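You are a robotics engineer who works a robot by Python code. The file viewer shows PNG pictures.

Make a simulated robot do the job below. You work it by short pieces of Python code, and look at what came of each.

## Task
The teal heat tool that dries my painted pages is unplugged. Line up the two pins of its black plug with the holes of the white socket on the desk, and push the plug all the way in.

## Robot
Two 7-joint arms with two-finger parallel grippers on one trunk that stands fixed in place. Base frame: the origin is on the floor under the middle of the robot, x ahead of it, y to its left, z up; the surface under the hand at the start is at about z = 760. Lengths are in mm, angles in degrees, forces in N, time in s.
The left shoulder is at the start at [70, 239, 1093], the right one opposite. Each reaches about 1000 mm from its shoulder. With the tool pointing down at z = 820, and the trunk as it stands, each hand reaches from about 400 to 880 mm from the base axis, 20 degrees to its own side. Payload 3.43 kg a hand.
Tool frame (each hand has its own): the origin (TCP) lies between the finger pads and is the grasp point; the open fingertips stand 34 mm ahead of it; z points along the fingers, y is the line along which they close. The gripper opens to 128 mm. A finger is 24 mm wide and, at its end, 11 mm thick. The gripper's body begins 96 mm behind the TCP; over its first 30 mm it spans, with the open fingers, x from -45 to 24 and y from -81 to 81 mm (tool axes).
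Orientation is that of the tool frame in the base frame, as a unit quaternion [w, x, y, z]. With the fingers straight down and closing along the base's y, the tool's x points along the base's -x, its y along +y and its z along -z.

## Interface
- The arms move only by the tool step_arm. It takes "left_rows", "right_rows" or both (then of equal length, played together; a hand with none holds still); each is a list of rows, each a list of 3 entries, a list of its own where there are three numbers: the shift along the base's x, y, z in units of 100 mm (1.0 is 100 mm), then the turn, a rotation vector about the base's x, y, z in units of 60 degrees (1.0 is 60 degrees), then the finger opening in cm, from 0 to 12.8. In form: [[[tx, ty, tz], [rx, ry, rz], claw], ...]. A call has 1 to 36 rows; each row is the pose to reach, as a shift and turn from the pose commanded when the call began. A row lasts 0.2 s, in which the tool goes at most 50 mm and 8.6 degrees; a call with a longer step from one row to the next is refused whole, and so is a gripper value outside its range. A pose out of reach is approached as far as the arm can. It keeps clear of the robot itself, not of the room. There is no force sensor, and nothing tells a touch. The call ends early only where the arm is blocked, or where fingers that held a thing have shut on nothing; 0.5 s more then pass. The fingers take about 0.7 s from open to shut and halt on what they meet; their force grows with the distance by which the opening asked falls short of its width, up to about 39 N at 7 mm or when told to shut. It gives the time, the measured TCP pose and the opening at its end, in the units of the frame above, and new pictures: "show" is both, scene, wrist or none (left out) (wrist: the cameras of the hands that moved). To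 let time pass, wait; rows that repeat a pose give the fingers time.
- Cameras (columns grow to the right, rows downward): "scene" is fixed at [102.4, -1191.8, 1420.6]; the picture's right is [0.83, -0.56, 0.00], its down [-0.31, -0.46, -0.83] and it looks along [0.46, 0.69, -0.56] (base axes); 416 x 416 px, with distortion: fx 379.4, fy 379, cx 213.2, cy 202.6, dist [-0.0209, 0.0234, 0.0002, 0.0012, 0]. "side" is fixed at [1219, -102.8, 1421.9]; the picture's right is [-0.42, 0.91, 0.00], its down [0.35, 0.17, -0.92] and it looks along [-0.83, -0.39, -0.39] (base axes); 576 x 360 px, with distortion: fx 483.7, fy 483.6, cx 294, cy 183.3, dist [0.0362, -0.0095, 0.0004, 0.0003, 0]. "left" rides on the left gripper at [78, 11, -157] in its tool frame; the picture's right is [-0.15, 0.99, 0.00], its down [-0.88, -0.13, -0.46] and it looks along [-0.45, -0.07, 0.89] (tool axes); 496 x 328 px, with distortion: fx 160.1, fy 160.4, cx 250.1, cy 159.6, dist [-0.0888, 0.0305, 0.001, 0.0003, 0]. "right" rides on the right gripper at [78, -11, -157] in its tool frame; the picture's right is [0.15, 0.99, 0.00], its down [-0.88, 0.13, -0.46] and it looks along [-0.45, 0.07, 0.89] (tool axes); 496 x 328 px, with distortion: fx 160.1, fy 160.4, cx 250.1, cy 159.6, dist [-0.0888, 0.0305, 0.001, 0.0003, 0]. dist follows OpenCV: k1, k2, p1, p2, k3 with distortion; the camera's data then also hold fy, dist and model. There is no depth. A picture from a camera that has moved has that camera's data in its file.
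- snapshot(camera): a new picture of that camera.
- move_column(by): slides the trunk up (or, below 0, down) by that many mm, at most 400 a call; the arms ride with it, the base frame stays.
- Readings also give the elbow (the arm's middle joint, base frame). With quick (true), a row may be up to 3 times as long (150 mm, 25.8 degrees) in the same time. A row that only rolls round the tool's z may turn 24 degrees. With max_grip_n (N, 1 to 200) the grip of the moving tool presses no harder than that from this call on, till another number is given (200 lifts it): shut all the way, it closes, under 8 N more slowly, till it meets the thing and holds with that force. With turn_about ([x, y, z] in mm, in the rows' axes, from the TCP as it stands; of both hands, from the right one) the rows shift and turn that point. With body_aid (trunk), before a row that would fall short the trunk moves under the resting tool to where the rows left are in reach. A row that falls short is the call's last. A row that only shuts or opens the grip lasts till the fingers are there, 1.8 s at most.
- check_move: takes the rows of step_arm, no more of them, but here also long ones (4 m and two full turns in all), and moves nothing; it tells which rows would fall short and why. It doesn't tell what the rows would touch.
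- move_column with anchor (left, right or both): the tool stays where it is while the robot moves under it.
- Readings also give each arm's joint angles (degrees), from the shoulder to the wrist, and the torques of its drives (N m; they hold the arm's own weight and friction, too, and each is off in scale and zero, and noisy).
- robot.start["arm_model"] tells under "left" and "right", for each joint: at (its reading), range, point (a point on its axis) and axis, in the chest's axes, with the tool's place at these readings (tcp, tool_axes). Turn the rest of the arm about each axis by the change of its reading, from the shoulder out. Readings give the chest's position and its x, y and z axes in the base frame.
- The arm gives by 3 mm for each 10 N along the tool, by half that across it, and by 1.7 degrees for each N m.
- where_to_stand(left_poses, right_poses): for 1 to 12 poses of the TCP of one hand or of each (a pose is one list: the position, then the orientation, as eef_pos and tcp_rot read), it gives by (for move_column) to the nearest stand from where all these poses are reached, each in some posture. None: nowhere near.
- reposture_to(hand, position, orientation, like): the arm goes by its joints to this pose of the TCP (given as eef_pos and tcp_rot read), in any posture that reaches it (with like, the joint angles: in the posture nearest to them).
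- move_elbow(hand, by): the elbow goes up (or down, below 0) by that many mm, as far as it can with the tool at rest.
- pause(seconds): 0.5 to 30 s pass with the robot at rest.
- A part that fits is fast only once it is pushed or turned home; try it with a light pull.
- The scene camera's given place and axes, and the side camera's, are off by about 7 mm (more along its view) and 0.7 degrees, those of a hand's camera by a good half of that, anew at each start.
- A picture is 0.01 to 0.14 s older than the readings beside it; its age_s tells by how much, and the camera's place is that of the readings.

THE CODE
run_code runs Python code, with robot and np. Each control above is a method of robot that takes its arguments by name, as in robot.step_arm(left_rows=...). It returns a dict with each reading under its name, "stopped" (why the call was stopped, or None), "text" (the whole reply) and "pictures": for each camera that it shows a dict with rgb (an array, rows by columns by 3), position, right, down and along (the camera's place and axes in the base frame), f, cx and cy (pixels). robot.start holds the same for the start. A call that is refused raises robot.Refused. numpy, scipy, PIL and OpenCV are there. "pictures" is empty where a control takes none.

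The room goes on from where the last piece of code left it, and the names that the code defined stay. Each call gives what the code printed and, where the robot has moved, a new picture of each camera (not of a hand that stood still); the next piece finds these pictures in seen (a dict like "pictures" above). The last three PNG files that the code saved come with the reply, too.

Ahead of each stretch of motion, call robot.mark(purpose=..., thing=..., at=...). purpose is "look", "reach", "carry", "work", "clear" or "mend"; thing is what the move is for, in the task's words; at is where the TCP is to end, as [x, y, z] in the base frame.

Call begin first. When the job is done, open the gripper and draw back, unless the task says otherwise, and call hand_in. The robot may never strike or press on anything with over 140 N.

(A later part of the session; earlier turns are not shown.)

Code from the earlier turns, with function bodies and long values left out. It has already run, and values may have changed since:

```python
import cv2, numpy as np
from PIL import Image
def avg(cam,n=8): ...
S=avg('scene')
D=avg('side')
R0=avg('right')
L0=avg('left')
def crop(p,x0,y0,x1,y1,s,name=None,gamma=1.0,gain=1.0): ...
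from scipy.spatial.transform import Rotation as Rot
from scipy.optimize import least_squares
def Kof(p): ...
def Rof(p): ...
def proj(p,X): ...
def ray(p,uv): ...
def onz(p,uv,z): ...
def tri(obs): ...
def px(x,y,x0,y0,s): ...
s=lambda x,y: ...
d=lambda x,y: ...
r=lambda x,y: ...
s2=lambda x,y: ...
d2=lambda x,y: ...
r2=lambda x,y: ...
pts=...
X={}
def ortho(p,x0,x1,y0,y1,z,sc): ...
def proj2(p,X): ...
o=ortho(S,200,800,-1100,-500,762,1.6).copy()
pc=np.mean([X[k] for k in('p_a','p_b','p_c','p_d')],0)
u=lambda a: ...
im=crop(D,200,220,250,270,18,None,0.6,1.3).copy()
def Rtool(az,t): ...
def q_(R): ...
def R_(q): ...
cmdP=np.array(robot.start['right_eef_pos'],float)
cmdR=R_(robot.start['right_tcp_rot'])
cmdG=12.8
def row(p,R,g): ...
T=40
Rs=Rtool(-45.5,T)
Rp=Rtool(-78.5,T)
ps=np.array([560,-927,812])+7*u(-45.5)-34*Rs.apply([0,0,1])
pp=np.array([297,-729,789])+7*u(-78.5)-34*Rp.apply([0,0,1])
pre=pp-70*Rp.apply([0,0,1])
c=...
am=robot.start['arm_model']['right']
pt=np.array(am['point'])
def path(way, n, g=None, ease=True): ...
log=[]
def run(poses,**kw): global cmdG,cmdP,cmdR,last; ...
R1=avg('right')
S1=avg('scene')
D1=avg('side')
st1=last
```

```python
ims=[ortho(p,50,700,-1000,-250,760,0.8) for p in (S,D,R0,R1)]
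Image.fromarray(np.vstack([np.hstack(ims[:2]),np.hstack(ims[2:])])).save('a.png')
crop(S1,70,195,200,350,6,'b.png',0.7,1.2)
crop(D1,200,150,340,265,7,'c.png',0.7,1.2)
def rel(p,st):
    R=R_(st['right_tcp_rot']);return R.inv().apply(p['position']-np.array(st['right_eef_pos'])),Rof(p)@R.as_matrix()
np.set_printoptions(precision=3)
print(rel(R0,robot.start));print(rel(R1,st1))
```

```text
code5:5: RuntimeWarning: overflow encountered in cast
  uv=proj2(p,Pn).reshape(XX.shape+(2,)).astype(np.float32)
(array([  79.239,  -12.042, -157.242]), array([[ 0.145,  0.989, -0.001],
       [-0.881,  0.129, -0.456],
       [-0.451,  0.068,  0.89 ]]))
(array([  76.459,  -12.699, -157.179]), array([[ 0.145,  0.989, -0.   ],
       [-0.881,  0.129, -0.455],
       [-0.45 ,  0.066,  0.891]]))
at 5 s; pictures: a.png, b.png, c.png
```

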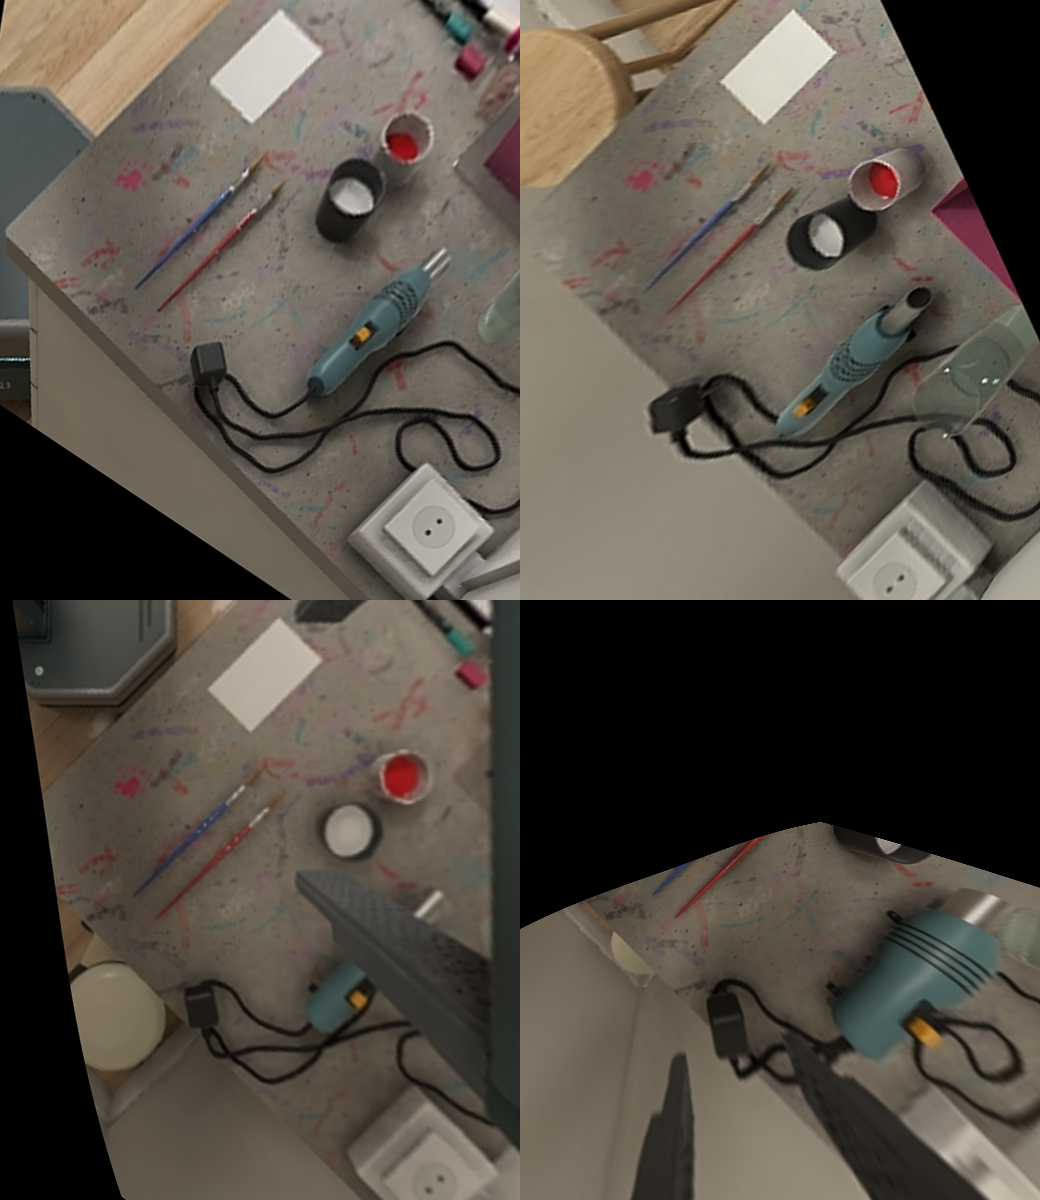

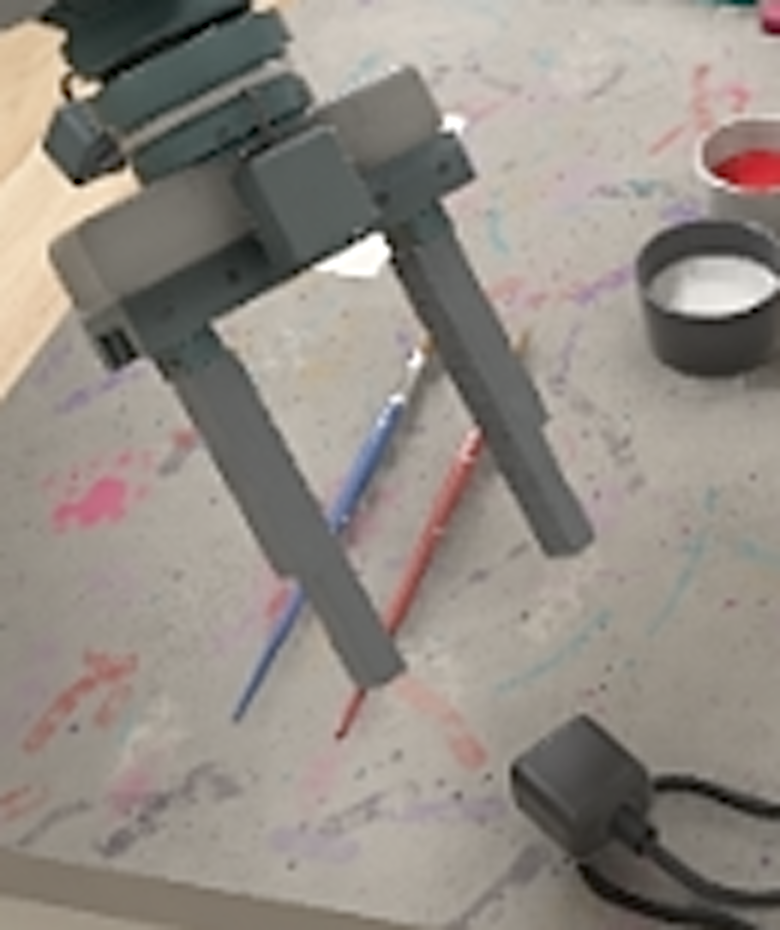

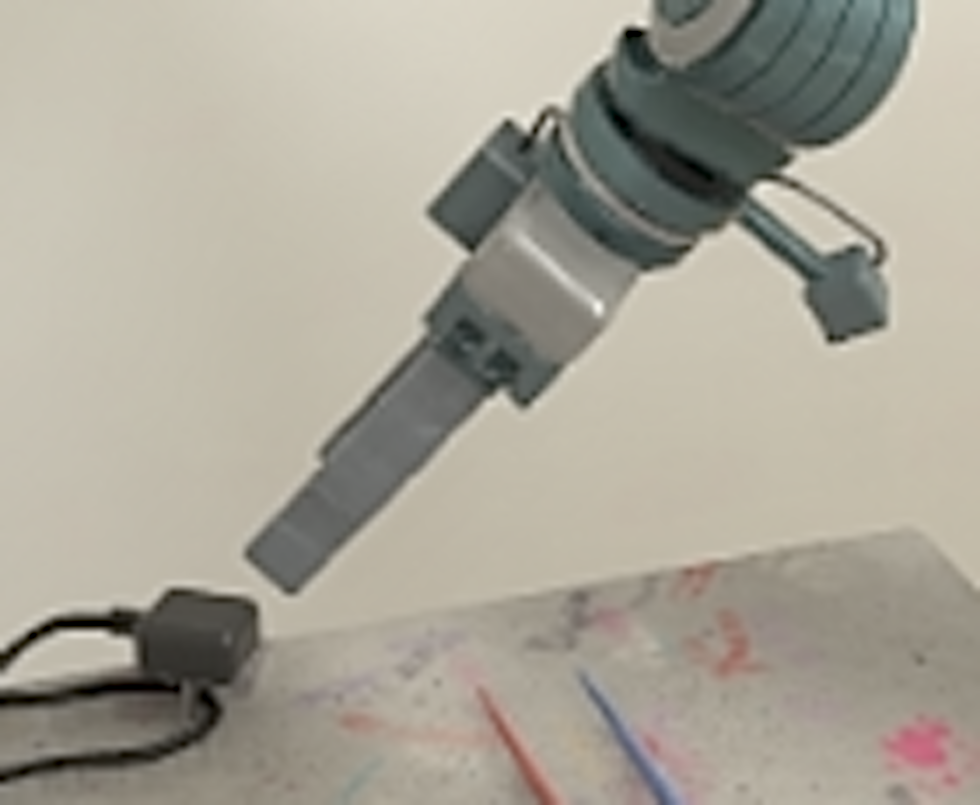

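```python
import warnings;warnings.filterwarnings('ignore')
def orthof(p,c,h,z,sc=2):
    xs=np.arange(-h*sc,h*sc+1)/sc
    XX,YY=np.meshgrid(c[0]+xs,c[1]+xs); Pn=np.stack([XX.ravel(),YY.ravel(),np.full(XX.size,z)],1)
    uv=proj2(p,Pn).reshape(XX.shape+(2,)).astype(np.float32)
    im=cv2.remap(p['rgb'].astype(np.float32),uv[...,0],uv[...,1],cv2.INTER_CUBIC)
    im=np.log(im.clip(5,255)); im=cv2.GaussianBlur(im,(0,0),1.5*sc)-cv2.GaussianBlur(im,(0,0),7*sc)
    m=im.mean(2,keepdims=True); return (im-0.6*m).astype(np.float32)
def match(pa,pb,c,z,h=18,sr=16,sc=2):
    A=orthof(pa,c,h+sr,z,sc)[sr*sc:-sr*sc,sr*sc:-sr*sc];B=orthof(pb,c,h+sr,z,sc)
    r=cv2.matchTemplate(B,A,cv2.TM_CCOEFF_NORMED);j,i=np.unravel_index(r.argmax(),r.shape)
    if min(i,j)==0 or max(i,j)==r.shape[0]-1: return None,0
    f=lambda a,b,c_:0.5*(a-c_)/(a-2*b+c_)
    return np.array([i+f(*r[j,i-1:i+2]),j+f(*r[j-1:j+2,i])])/sc-sr,r.max()
marks=[(130,178),(145,125),(190,124),(281,10),(323,50),(249,124),(210,80),(85,258),(186,332),(245,322),(150,335),(398,376),(408,92),(378,265),(318,492),(165,200),(108,302),(165,383),(60,272),(305,516),(185,155),(292,300),(325,170),(165,168),(122,310),(150,355),(130,340),(268,312),(225,325)]
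marks=[np.array([50+a/.8,-250-b/.8,760]) for a,b in marks]
V={'S':S,'D':D,'R0':R0,'R1':R1,'L0':L0}
def inview(p,c,m=8):
    if (c-p['position'])@p['along']<=20: return False
    q=proj2(p,c)[0];H,W=p['rgb'].shape[:2];return m<q[0]<W-m and m<q[1]<H-m
def getobs(V,z,sr,thr=0.75):
    O=[]
    for c in marks:
        c=np.array([c[0],c[1],z]);o={'S':proj2(V['S'],c)[0]};txt=''
        for k in V:
            if k=='S' or not inview(V[k],c):continue
            dd,sc=match(V['S'],V[k],c,z,sr=sr)
            if sc>thr: o[k]=proj2(V[k],c+[dd[0],dd[1],0])[0];txt+=f' {k} {np.round(dd,1)} {sc:.2f}'
        print(c[:2].round(),txt)
        if len(o)>1:O.append((c,o))
    return O
O=getobs(V,760,18)
# predicted fingertip corners
def tips(P,R,g): return np.array([P+R.apply([sx*12,sy*(g/2+t),34]) for sy in(1,-1) for sx,t in((1,0),(1,11),(-1,11),(-1,0))])
def draw(p,box,s,polys,name=None,gamma=.7,gain=1.2,col=(255,0,0)):
    im=crop(p,*box,s,None,gamma,gain).copy()
    for pl in polys:
        q=((proj2(p,np.array(pl))-box[:2]+.5)*s-.5);cv2.polylines(im,[np.round(q*16).astype(np.int32)],True,col,1,cv2.LINE_AA,4)
    if name:Image.fromarray(im).save(name)
    return im
tp=tips(cmdP,cmdR,69.5)
draw(S1,(110,265,190,345),12,[tp[:4],tp[4:]],'a.png');draw(D1,(210,200,270,260),14,[tp[:4],tp[4:]],'b.png');draw(R1,(200,100,310,170),10,[tp[:4],tp[4:]],'c.png');
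```

```text
[ 212. -472.]  D [-11.9  -0.5] 0.95 R0 [-2.2 -9. ] 0.99
[ 231. -406.]  D [-10.8   0.6] 0.93 R0 [-1.5 -8.6] 0.94
[ 288. -405.]  D [-9.9  0.9] 0.85 R0 [-1.6 -8.6] 0.90
[ 401. -262.]  D [-9.2 -0.1] 0.94 R0 [ -1.9 -10.6] 0.83 L0 [ -4.2 -11.9] 0.97
[ 454. -312.]  D [-8.4 -0.1] 0.91 R0 [-0.9 -9.7] 0.97 L0 [ -3.1 -12.3] 0.95
[ 361. -405.]  D [-9.5 -0.7] 0.95 R0 [ -1.5 -10.2] 0.96 L0 [ -4.4 -13.7] 0.96
[ 312. -350.]  D [-10.6  -0.2] 0.94 R0 [-1.9 -9.8] 0.96
[ 156. -572.]  D [-11.4   0.3] 0.94 R0 [-2.4 -8.2] 0.99
[ 282. -665.]  D [-8.9 -1.4] 0.78 R0 [-1.8 -8.6] 0.84 R1 [-3.5 -6.5] 0.82
[ 356. -652.]  D [-7.8 -0.6] 0.89 R0 [-0.8 -8.2] 0.94 R1 [-3.5 -6.4] 0.93 L0 [ -4.3 -15.1] 0.93
[ 238. -669.]  D [-10.2  -0.5] 0.91 R0 [-2.2 -8.2] 0.97 R1 [-3.7 -6.2] 0.97
[ 548. -720.]  D [-3.9 -1.6] 0.89
[ 560. -365.]  R0 [-0.1 -8.8] 0.97 L0 [ -0.5 -11.2] 0.97
[ 522. -581.]  D [-4.6  0. ] 0.91 R0 [ 0.2 -8.3] 0.80 L0 [  0.8 -15.7] 0.78
[ 448. -865.]  D [-5.1 -1.6] 0.92 R0 [-0.  -9.6] 0.90
[ 256. -500.]  D [-9.4  0.1] 0.87 R0 [-1.6 -8.4] 0.87
[ 185. -628.]  D [-11.4  -0.5] 0.93 R0 [-2.4 -8.1] 0.98 R1 [-3.3 -7.4] 0.76
[ 256. -729.]  R1 [-3.4 -5.7] 0.80
[ 125. -590.] 
[ 431. -895.] 
[ 281. -444.]  D [-9.6  1. ] 0.95 R0 [-1.6 -8.5] 0.97
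[ 415. -625.]  D [-6.6 -0.5] 0.95 R1 [-3.6 -6.8] 0.94 L0 [ -3.2 -14.9] 0.93
[ 456. -462.] 
[ 256. -460.]  D [-10.2   0.6] 0.97 R0 [-1.7 -8.3] 0.98
[ 202. -638.]  D [-10.9  -0.3] 0.92 R0 [-2.2 -8.2] 0.98 R1 [-3.3 -6.4] 0.98
[ 238. -694.] 
[ 212. -675.] 
[ 385. -640.]  D [-7.  -0.6] 0.96 R0 [-1.2 -8.3] 0.95 R1 [-3.6 -6.4] 0.95 L0 [ -4.  -14.9] 0.93
[ 331. -656.]  R0 [-1.4 -8.5] 0.77
at 5 s; pictures: a.png, b.png, c.png
```

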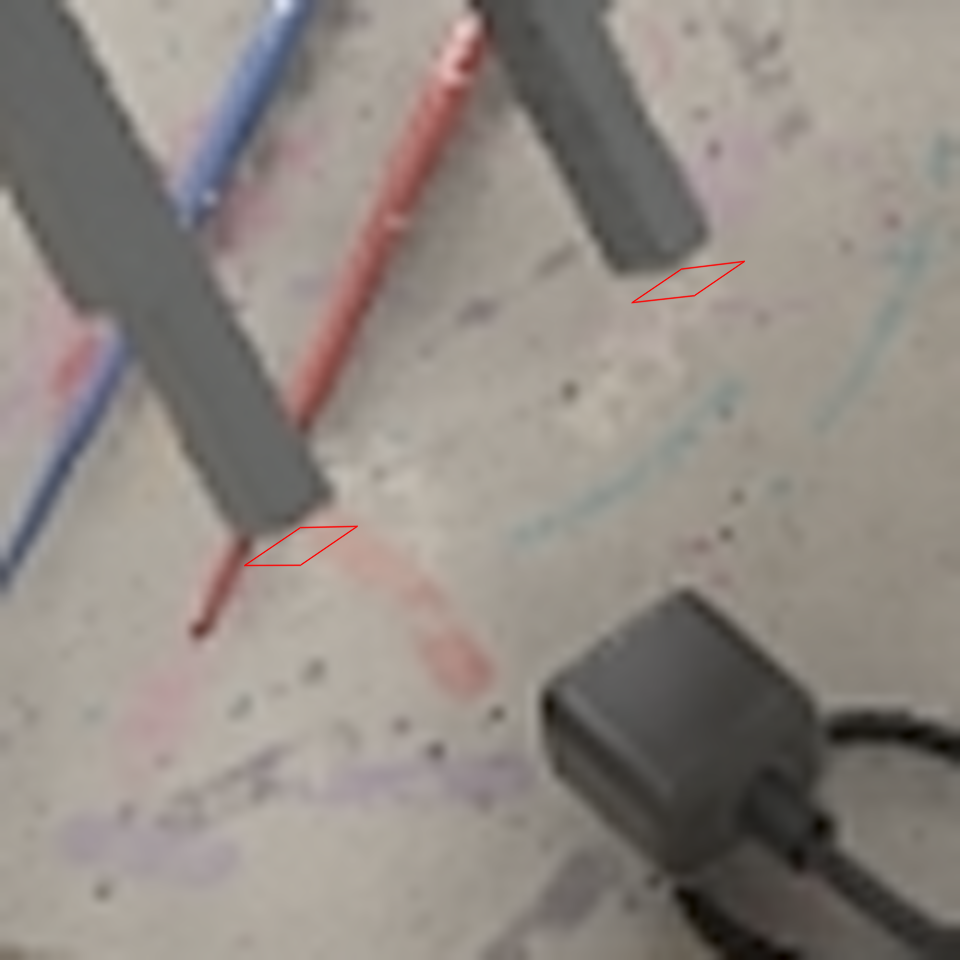

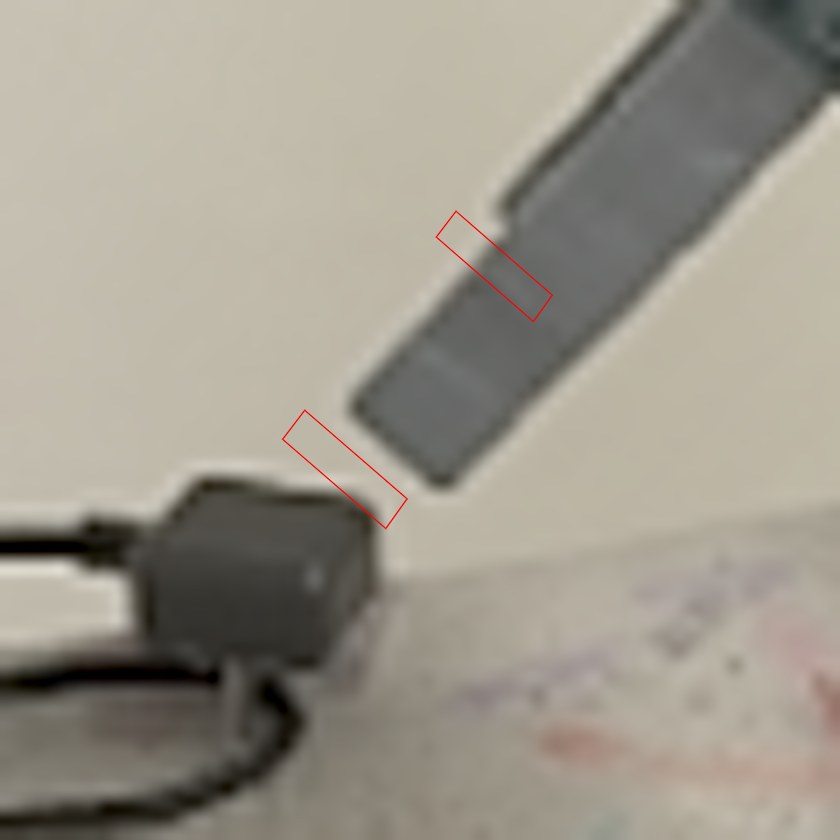

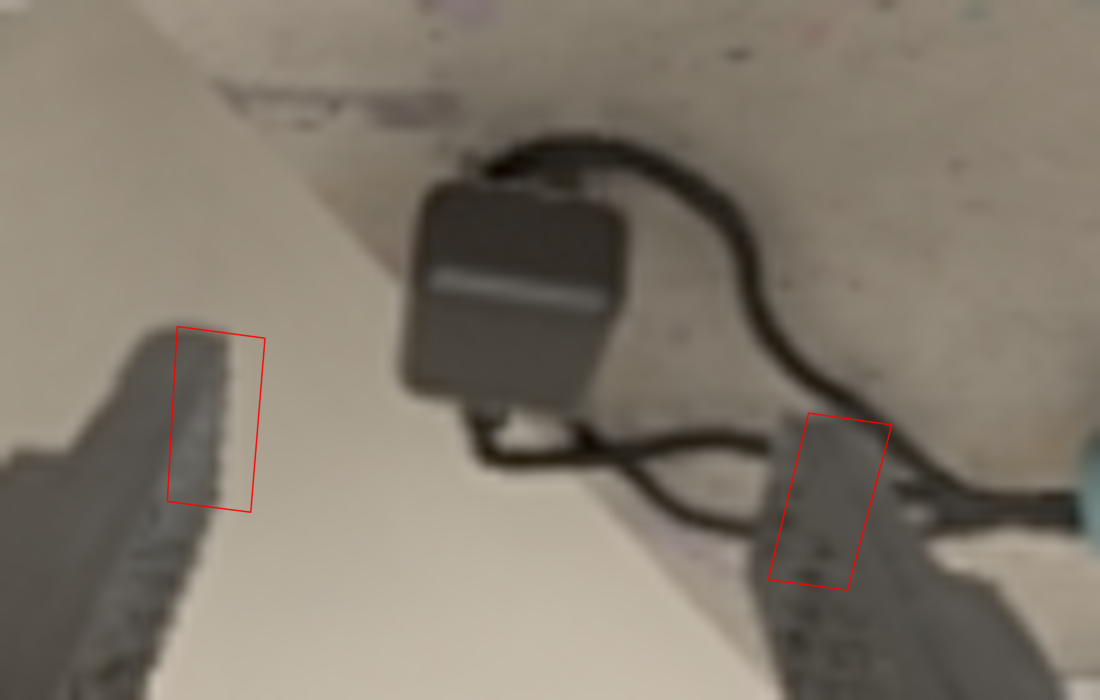

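```python
st0=robot.start
P0,Q0=np.array(st0['right_eef_pos']),R_(st0['right_tcp_rot']);PL,QL=np.array(st0['left_eef_pos']),R_(st0['left_tcp_rot'])
t0=tips(P0,Q0,128);tl=tips(PL,QL,128)
a=draw(S,(85,130,145,190),10,[t0[:4],t0[4:]]);b=draw(S,(115,50,175,110),10,[tl[:4],tl[4:]])
Image.fromarray(np.hstack([a,b])).save('a.png')
a=draw(D,(280,150,375,200),10,[t0[:4],t0[4:]]);b=draw(D,(435,210,475,260),10,[tl[:4],tl[4:]])
Image.fromarray(np.hstack([a,b])).save('b.png')
draw(R0,(180,115,320,175),10,[t0[:4],t0[4:]],'c.png');
print(proj2(S,t0),proj2(D,t0),proj2(S,tl),proj2(D,tl))
```

```text
[[101.103 151.73 ]
 [ 99.455 150.013]
 [109.179 147.538]
 [110.89  149.212]
 [122.623 174.131]
 [124.7   176.293]
 [135.35  173.134]
 [133.2   171.032]] [[354.205 184.668]
 [359.301 185.554]
 [355.61  189.817]
 [350.428 188.894]
 [298.028 174.899]
 [293.451 174.102]
 [288.705 177.902]
 [293.351 178.729]] [[133.939  75.429]
 [132.533  74.649]
 [139.352  73.504]
 [140.788  74.27 ]
 [151.703  85.283]
 [153.362  86.203]
 [160.607  84.842]
 [158.916  83.94 ]] [[559.724 259.257]
 [569.489 261.23 ]
 [570.463 270.641]
 [560.368 268.53 ]
 [456.134 238.357]
 [448.006 236.72 ]
 [445.238 244.503]
 [453.592 246.243]]
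at 5 s; pictures: a.png, b.png, c.png
```

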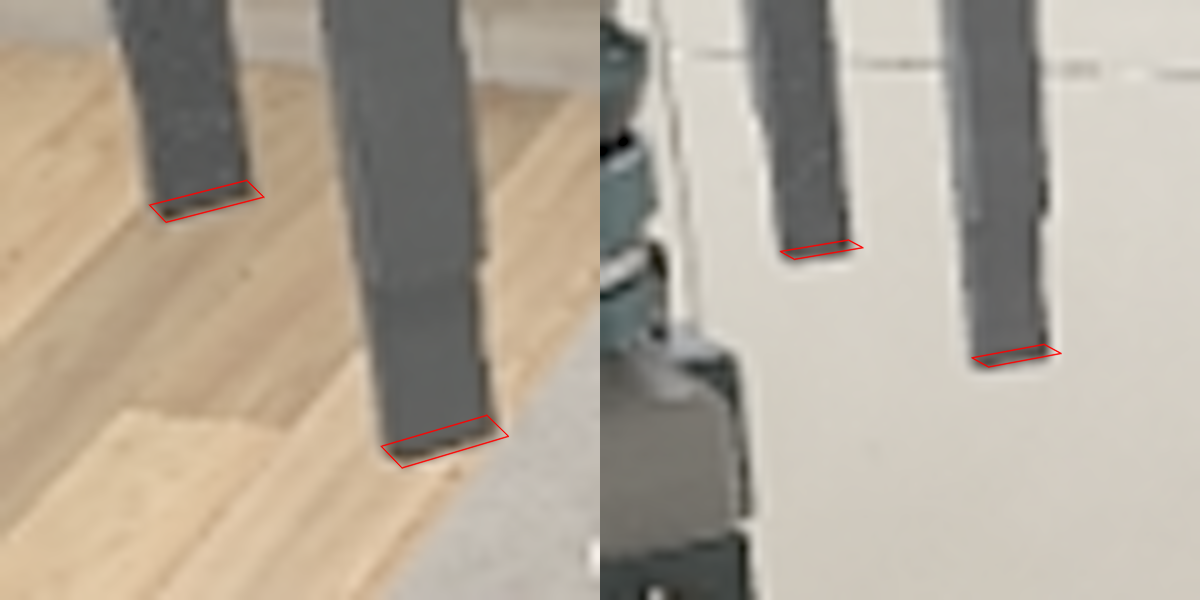

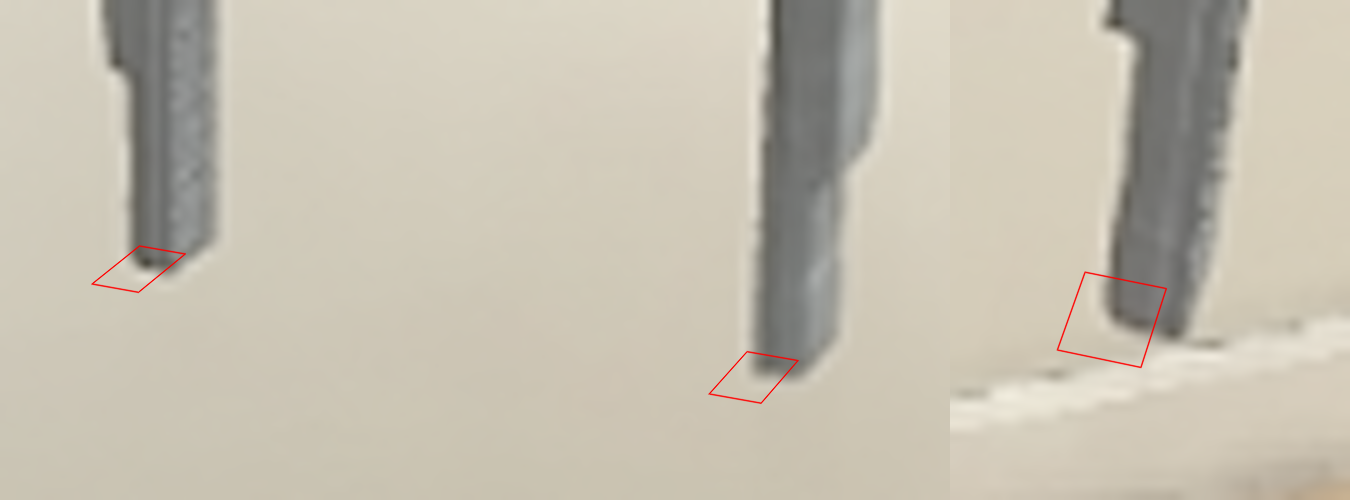

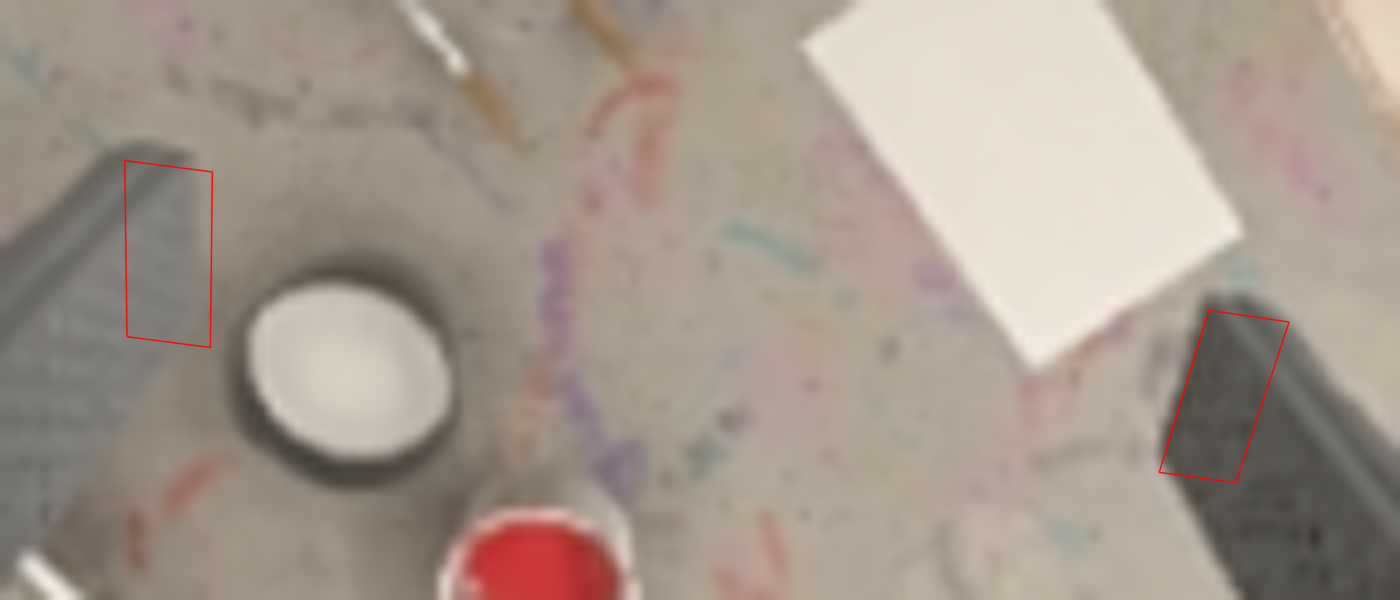

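```python
def mkcam(p,pos,M):
    q=dict(p);q['position']=np.array(pos);q['right'],q['down'],q['along']=M;return q
def adj(p,v): return mkcam(p,p['position']+v[:3],Rof(p)@Rot.from_rotvec(np.radians(v[3:6])).as_matrix().T)
Mn=(rel(R0,st0)[1]+rel(R1,st1)[1])/2;uu,_,vv=np.linalg.svd(Mn);Mn=uu@vv;Cn=np.array([78,-11.3,-157.])
def handcam(p,P,R,m):
    M=Mn@Rot.from_rotvec(np.radians(m[3:6])).as_matrix().T
    return mkcam(p,P+R.apply(Cn+m[:3]),M@R.as_matrix().T)
def pose_from_cam(p):
    R=Rot.from_matrix(Rof(p).T@Mn);return p['position']-R.apply(Cn),R
def bestpose(p,st):
    a,Ra=pose_from_cam(p);b,Rb=np.array(st['right_eef_pos']),R_(st['right_tcp_rot'])
    return (a+b)/2,Rot.from_rotvec((Ra*Rb.inv()).as_rotvec()/2)*Rb
print(pose_from_cam(R0)[0],P0,pose_from_cam(R1)[0],st1['right_eef_pos'],cmdP)
HP={'R0':bestpose(R0,st0),'R1':bestpose(R1,st1)}
cen=lambda g,sy:np.array([0,sy*(g/2+5.5),34.])
F=[] # view, pose key, tool point, uv, sigma
for v,key,P_,R__,g,offs in (('S','R0',P0,Q0,128,{1:(-.7,-.2),-1:(-.9,-.5)}),('D','R0',P0,Q0,128,{1:(4.2,-2.1),-1:(3.5,-1.8)}),('S','L',PL,QL,128,{1:(-.7,.2),-1:(-.7,.2)}),('D','L',PL,QL,128,{-1:(4.6,-2.7)}),('S','R1',cmdP,cmdR,69.5,{1:(-2.3,-2.2),-1:(-1.5,-2.3)}),('D','R1',cmdP,cmdR,69.5,{1:(4.3,-2.35)})):
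    for sy,of in offs.items(): F.append((v,key,cen(g,sy),proj2(V[v],P_+R__.apply(cen(g,sy)))[0]+of,0.4))
for (sx,sy),q in {(1,-1):(193,157),(-1,-1):(192,328),(1,1):(1207,292),(-1,1):(1160,452)}.items(): F.append(('R0','R0',np.array([sx*11.5,sy*64.5,34]),px(*q,180,115,10),.5))
for (sx,sy),q in {(1,-1):(230,335),(-1,-1):(218,505),(1,1):(785,412),(-1,1):(748,572)}.items(): F.append(('R1','R1',np.array([sx*11.5,sy*35.3,34]),px(*q,200,100,10),.5))
G=[(X[k],{n:uv for n,(p,uv) in zip(('S','D','R0'),pts[k])},sg) for k,sg in(('h_far',.15),('h_near',.15),('c1',.5),('c2',.5),('c3',.5))]
def bundle(O,G,F):
    hk=list(HP);nb=28+6*len(hk)
    def unpack(x):
        C={'S':adj(V['S'],x[:6]),'D':adj(V['D'],x[6:12]),'L0':adj(V['L0'],x[12:18])};H={'L':(PL+x[25:28],QL)}
        for i,k in enumerate(hk):
            v=x[28+6*i:34+6*i];H[k]=(HP[k][0]+v[:3],Rot.from_rotvec(np.radians(v[3:]))*HP[k][1]);C[k]=handcam(V[k],*H[k],x[18:24])
        return C,H
    def res(x):
        C,H=unpack(x);r=[x[:nb]/np.array([6]*3+[.5]*3+[6]*3+[.5]*3+[3]*3+[.35]*3+[3]*3+[.35]*3+[6]+[1]*3+([.8]*3+[.15]*3)*len(hk))]
        for i,(c,o) in enumerate(O):
            Xp=np.array([c[0]+x[nb+2*i],c[1]+x[nb+2*i+1],760+x[24]])
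            for k,uv in o.items(): r.append((proj2(C[k],Xp)[0]-uv)/(.25 if k in('S','D','R0','L0') else .4))
        n2=nb+2*len(O)
        for i,(c,o,sg) in enumerate(G):
            for k,uv in o.items(): r.append((proj2(C[k],c+x[n2+3*i:n2+3*i+3])[0]-uv)/sg)
        for v,key,tp,uv,sg in F: r.append((proj2(C[v],H[key][0]+H[key][1].apply(tp))[0]-uv)/sg)
        return np.concatenate(r)
    sol=least_squares(res,np.zeros(nb+2*len(O)+3*len(G)),loss='soft_l1',f_scale=2,max_nfev=15)
    x=sol.x;sd=np.sqrt(np.diag(np.linalg.inv(sol.jac.T@sol.jac)))
    print('rms',np.sqrt(np.mean(sol.fun**2)),'max',abs(sol.fun).max());print(x[:24].reshape(4,6),'desk',760+x[24],sd[24]);print(x[28:nb].reshape(-1,6));print('sd',sd[:24].reshape(4,6))
    GX=np.array([g[0] for g in G])+x[nb+2*len(O):].reshape(-1,3);print(GX)
    return x,*unpack(x),GX
xb,C,H,GX=bundle(O,G,F)
```

```text
[ 342.069 -446.337 1062.305] [ 343.2 -445.7 1062. ] [ 282.226 -670.801  870.112] [283.5, -669.5, 869.1] [ 285.068 -670.352  868.669]
rms 0.5670633087963163 max 4.643746696331556
[[-4.318  0.002  7.081 -0.388 -0.085 -0.201]
 [-3.217 -4.394 -5.569 -0.242 -0.165  0.028]
 [ 1.794  2.024 -3.042  0.28  -0.089 -0.075]
 [-1.207  0.618 -0.247 -0.168 -0.01   0.112]] desk 760.7753728847327 0.8722490383386097
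[[-0.119  2.856  0.049  0.033  0.05   0.046]
 [ 0.242  3.715  1.144  0.429 -0.037 -0.01 ]]
sd [[1.92  2.604 1.674 0.075 0.093 0.11 ]
 [2.425 1.98  1.769 0.074 0.072 0.123]
 [2.105 1.629 2.456 0.179 0.21  0.131]
 [0.665 0.615 0.577 0.145 0.165 0.125]]
[[ 570.604 -921.844  800.063]
 [ 557.084 -934.984  800.061]
 [ 565.022 -869.658  798.153]
 [ 506.285 -927.656  797.693]
 [ 564.148 -984.791  799.075]]
at 5 s; pictures: none, as the robot has not moved
```

```python
_ls=least_squares
def least_squares(f,x0,**kw):
    return _ls(f,x0,method='lm')
xb,C,H,GX=bundle(O,G,F)
least_squares=_ls
print(xb[25:28])
r3=lambda x,y:px(x,y,200,100,10)
for k,q in (('p_a',(618,303)),('p_b',(418,280)),('p_c',(398,385)),('p_d',(578,412))):
    print(k,tri([(C[n],uv) for n,(p,uv) in zip(('S','D','R0'),pts[k])]+[(C['R1'],r3(*q))]))
```

```text
rms 0.37551234793039595 max 1.8257595270068805
[[-4.538 -6.817  9.35  -0.412 -0.089 -0.104]
 [-0.28  -2.598 -4.108 -0.312 -0.166  0.185]
 [ 1.883  1.244 -3.807  0.166 -0.051  0.006]
 [-1.272  0.64  -1.007 -0.116  0.073  0.06 ]] desk 759.5684610497516 0.7263405636503121
[[-0.192  0.391  0.129 -0.021  0.035  0.085]
 [ 0.218  0.242  0.403  0.    -0.047  0.01 ]]
sd [[1.863 1.629 1.499 0.071 0.09  0.102]
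 [2.224 1.87  1.653 0.07  0.07  0.11 ]
 [2.01  1.471 2.156 0.16  0.2   0.123]
 [0.65  0.602 0.509 0.142 0.158 0.12 ]]
[[ 572.442 -927.028  799.235]
 [ 558.815 -940.192  799.249]
 [ 566.526 -874.575  797.368]
 [ 507.633 -933.033  796.991]
 [ 565.951 -990.298  798.307]]
[-0.117 -0.866 -0.543]
p_a (array([ 310.428, -714.72 ,  800.613]), [array([-0.3, -0.5]), array([-0.3,  0.7]), array([-0. , -0.4]), array([-0.3,  0.7])])
p_b (array([ 280.965, -721.603,  799.549]), [array([-0.3,  0. ]), array([-0.1,  0.1]), array([-0.2, -0.3]), array([0.5, 0.1])])
p_c (array([ 286.689, -753.392,  800.502]), [array([-0.4,  0.6]), array([ 0.3, -0.1]), array([-0.2,  0. ]), array([0.8, 0.4])])
p_d (array([ 316.656, -747.177,  801.801]), [array([ 0. , -0.1]), array([0.1, 0.4]), array([-0.1, -0.4]), array([0.1, 0.6])])
at 5 s; pictures: none, as the robot has not moved
```

```python
from scipy.ndimage import map_coordinates
from scipy.spatial import ConvexHull
import itertools
_n=300;_i=np.arange(_n)+.5;_ph=np.arccos(1-2*_i/_n);_th=np.pi*(1+5**.5)*_i
SP=np.stack([np.cos(_th)*np.sin(_ph),np.sin(_th)*np.sin(_ph),np.cos(_ph)],1)
_a=np.linspace(0,np.pi/2,7)
OC=np.array([[np.cos(a)*np.cos(b),np.sin(a)*np.cos(b),np.sin(b)] for a in _a for b in _a])
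def boxpts(dm,r):
    return np.vstack([(np.array(dm)/2-r+r*OC)*sg for sg in itertools.product((1,-1),repeat=3)])
def plugR(v): return Rot.from_euler('ZYX',v[3:6],degrees=True)  # x = cord direction
def model(v): return v[:3]+plugR(v).apply(boxpts(v[6:9],v[9]))
def edges(p,v,rng=2.0):
    q=proj2(p,model(v));h=q[ConvexHull(q).vertices];h=np.vstack([h,h[:1]]);L=np.r_[0,np.cumsum(np.linalg.norm(np.diff(h,axis=0),axis=1))]
    g=p['rgb'].mean(2);out=[];t=np.linspace(-rng,rng,41)
    for s_ in np.arange(0,L[-1],.7):
        i=np.searchsorted(L,s_,'right')-1;dd=(h[i+1]-h[i])/(L[i+1]-L[i]);c=h[i]+dd*(s_-L[i]);n=np.array([dd[1],-dd[0]])
        pr=map_coordinates(g,[c[1]+t*n[1],c[0]+t*n[0]],order=3)
        gr=np.gradient(pr,t);j=gr.argmax()
        if 2<j<38 and pr[-8:].min()-pr[:8].mean()>22: out.append((c+t[j]*n,n))
    return out
def fitbox(v,views,prior):
    for it in range(3):
        E=[edges(p,v) for p,w in views];E=[(np.array([e[0] for e in e_]),np.array([e[1] for e in e_])) for e_ in E]
        def res(v):
            M=model(v);r=[prior(v)]
            for (p,w),(e,n) in zip(views,E): r.append(w*((proj2(p,M)@n.T).max(0)-(e*n).sum(1)))
            return np.concatenate(r)
        s_=least_squares(res,v,loss='soft_l1',f_scale=.3,diff_step=None);v=s_.x
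    print(v,'rms',np.sqrt(np.mean(s_.fun**2)),[len(e[0]) for e in E]);return v
def hull(p,v):
    M=model(v);return M[ConvexHull(proj2(p,M)).vertices]
v0=np.array([298.6,-734.2,790,-78.5,0,0,33,33,23,3.])
vp=fitbox(v0,[(C[k],1) for k in('S','D','R0','R1')],lambda v:np.array([(v[9]-3)*.3]))
def pins(v,L=19): return [v[:3]+plugR(v).apply([[0,sy*9.5,-v[8]/2],[0,sy*9.5,-v[8]/2-L]]) for sy in(1,-1)]
ims=[draw(C[k],b,12,[hull(C[k],vp)]+pins(vp),None,.6,1.3) for k,b in(('S',(145,305,190,350)),('D',(205,222,250,267)),('R0',(115,58,160,103)),('R1',(230,105,275,150)))]
Image.fromarray(np.vstack([np.hstack(ims[:2]),np.hstack(ims[2:])])).save('a.png')
```

```text
[ 299.2   -735.242  790.713  -77.974   -0.712    2.217   38.428   34.306   22.641    4.779] rms 0.2833892740914273 [77, 55, 74, 81]
at 5 s; pictures: a.png
```

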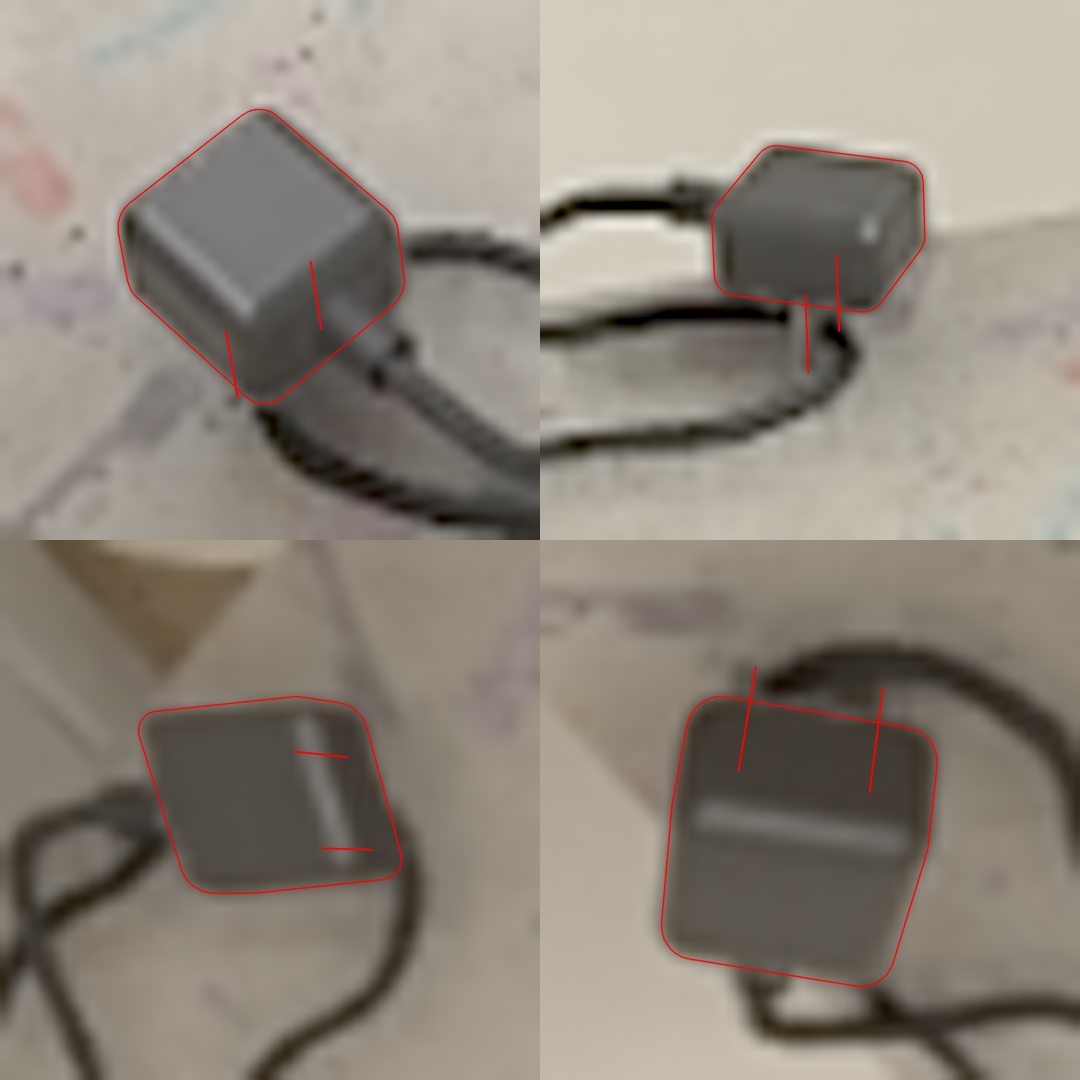

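```python
Rp=Rtool(-78,40)
pp=np.array([299.2,-735.2,790.4])+7*u(-78)-34*Rp.apply([0,0,1])+[1.4,-.3,-.6]
robot.mark(purpose='reach',thing='black plug',at=[float(v) for v in pp])
run(path(([pp-30*Rp.apply([0,0,1]),pp],Rp),7,g=5.0))
R2=avg('right');S2=avg('scene');D2=avg('side');st2=last
V['R2']=R2;HP['R2']=bestpose(R2,st2);print(HP['R2'][0])
cS=lambda p:adj(p,xb[:6]);cD=lambda p:adj(p,xb[6:12]);cR=lambda p,st:handcam(p,*bestpose(p,st),xb[18:24])
tp=tips(*HP['R2'],last['right_finger_gap'])
c2=cR(R2,st2)
draw(c2,(205,105,295,175),12,[hull(c2,vp),tp[:4],tp[4:]]+pins(vp),'a.png',.6,1.3)
a=draw(cS(S2),(135,295,195,355),10,[tp[:4],tp[4:]]);b=draw(cD(D2),(200,210,260,270),10,[tp[:4],hull(C['D'],vp)])
Image.fromarray(np.hstack([a,b])).save('b.png')
```

```text
stopped None t 7.2 cmd [ 297.512 -720.97   815.846] pos [296.1, -718.9, 816.8] err [-1.412  2.07   0.954] rot err [0.165 0.014 0.098] gap 49.2
 q [50.7, 110.3, -80.7, 129.9, -139.5, 74.1, -62.3] tau [-1.46, 12.34, 6.15, 1.68, -0.64, 0.26, 0.07] elbow [-20.2, -651.3, 1171.1] chest [3.0, -2.6, 1093.5]
[ 295.936 -719.346  816.633]
at 7 s; pictures: scene, right, side, a.png, b.png
```

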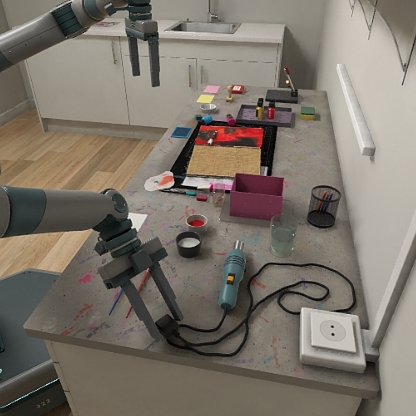

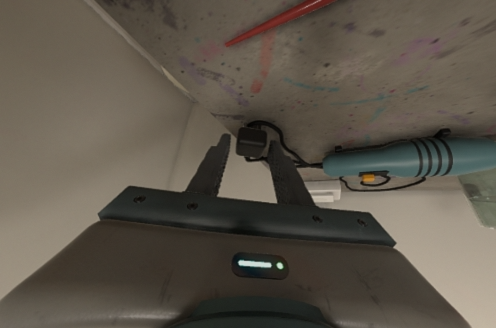

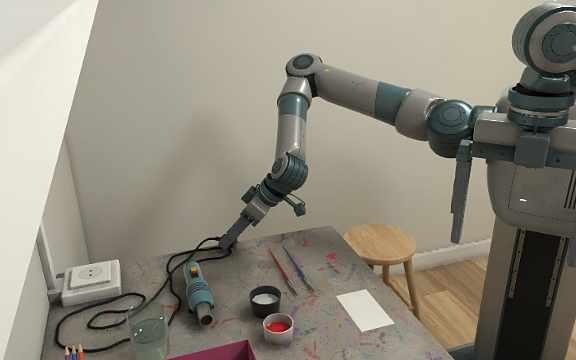

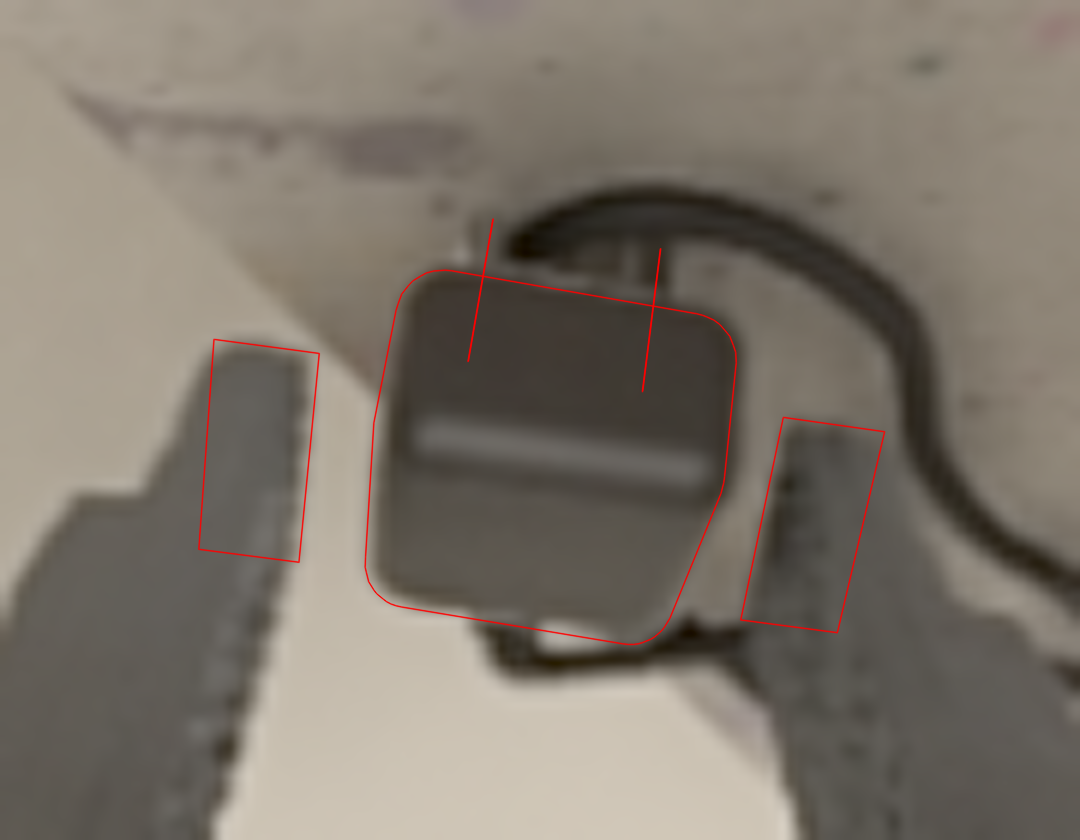

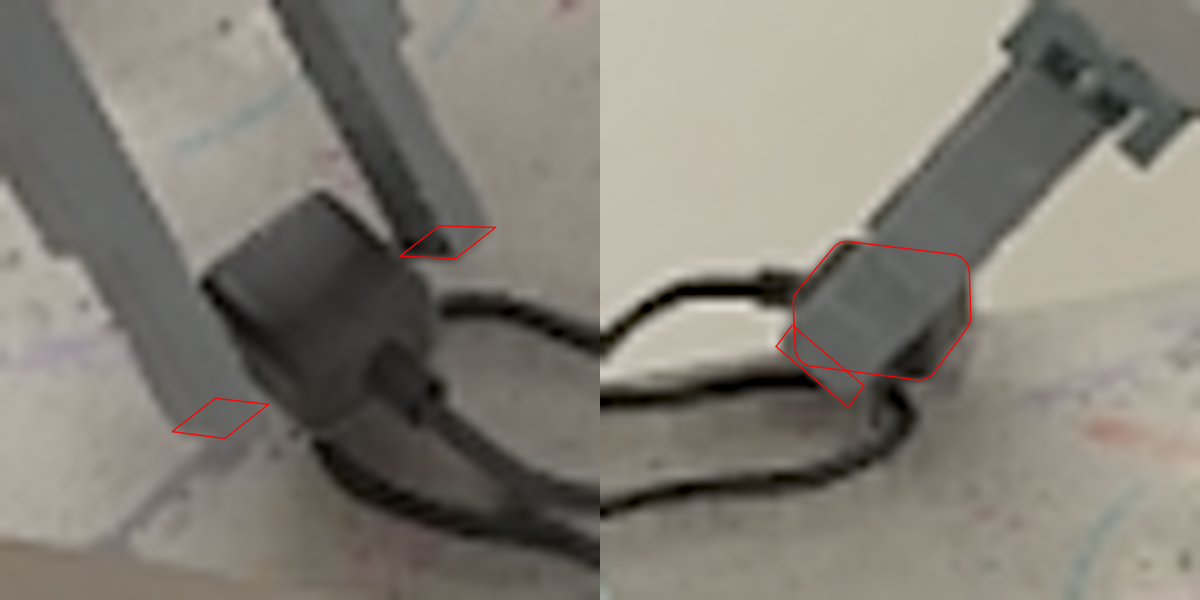

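```python
robot.mark(purpose='reach',thing='black plug',at=[float(v) for v in cmdP])
run([(cmdP,cmdR,3.8),(cmdP,cmdR,0.0)])
R3=avg('right');S3=avg('scene');D3=avg('side');st3=last
c3=cR(R3,st3);print(bestpose(R3,st3)[0])
draw(c3,(205,105,295,175),12,[hull(c3,vp)]+pins(vp),'a.png',.6,1.3)
a=draw(cS(S3),(135,295,195,355),10,[hull(C['S'],vp)]);b=draw(cD(D3),(200,210,260,270),10,[hull(C['D'],vp)])
Image.fromarray(np.hstack([a,b])).save('b.png')
```

```text
stopped None t 8.3 cmd [ 297.512 -720.97   815.846] pos [296.0, -719.2, 816.9] err [-1.512  1.77   1.054] rot err [ 0.035 -0.209 -0.004] gap 35.1
 q [50.7, 110.4, -80.9, 129.9, -139.8, 73.9, -62.0] tau [-1.4, 12.56, 6.01, 1.56, -0.57, 0.17, -0.01] elbow [-17.0, -652.4, 1169.4] chest [3.0, -2.6, 1093.5]
[ 295.394 -719.772  817.861]
at 8 s; pictures: scene, right, side, a.png, b.png
```

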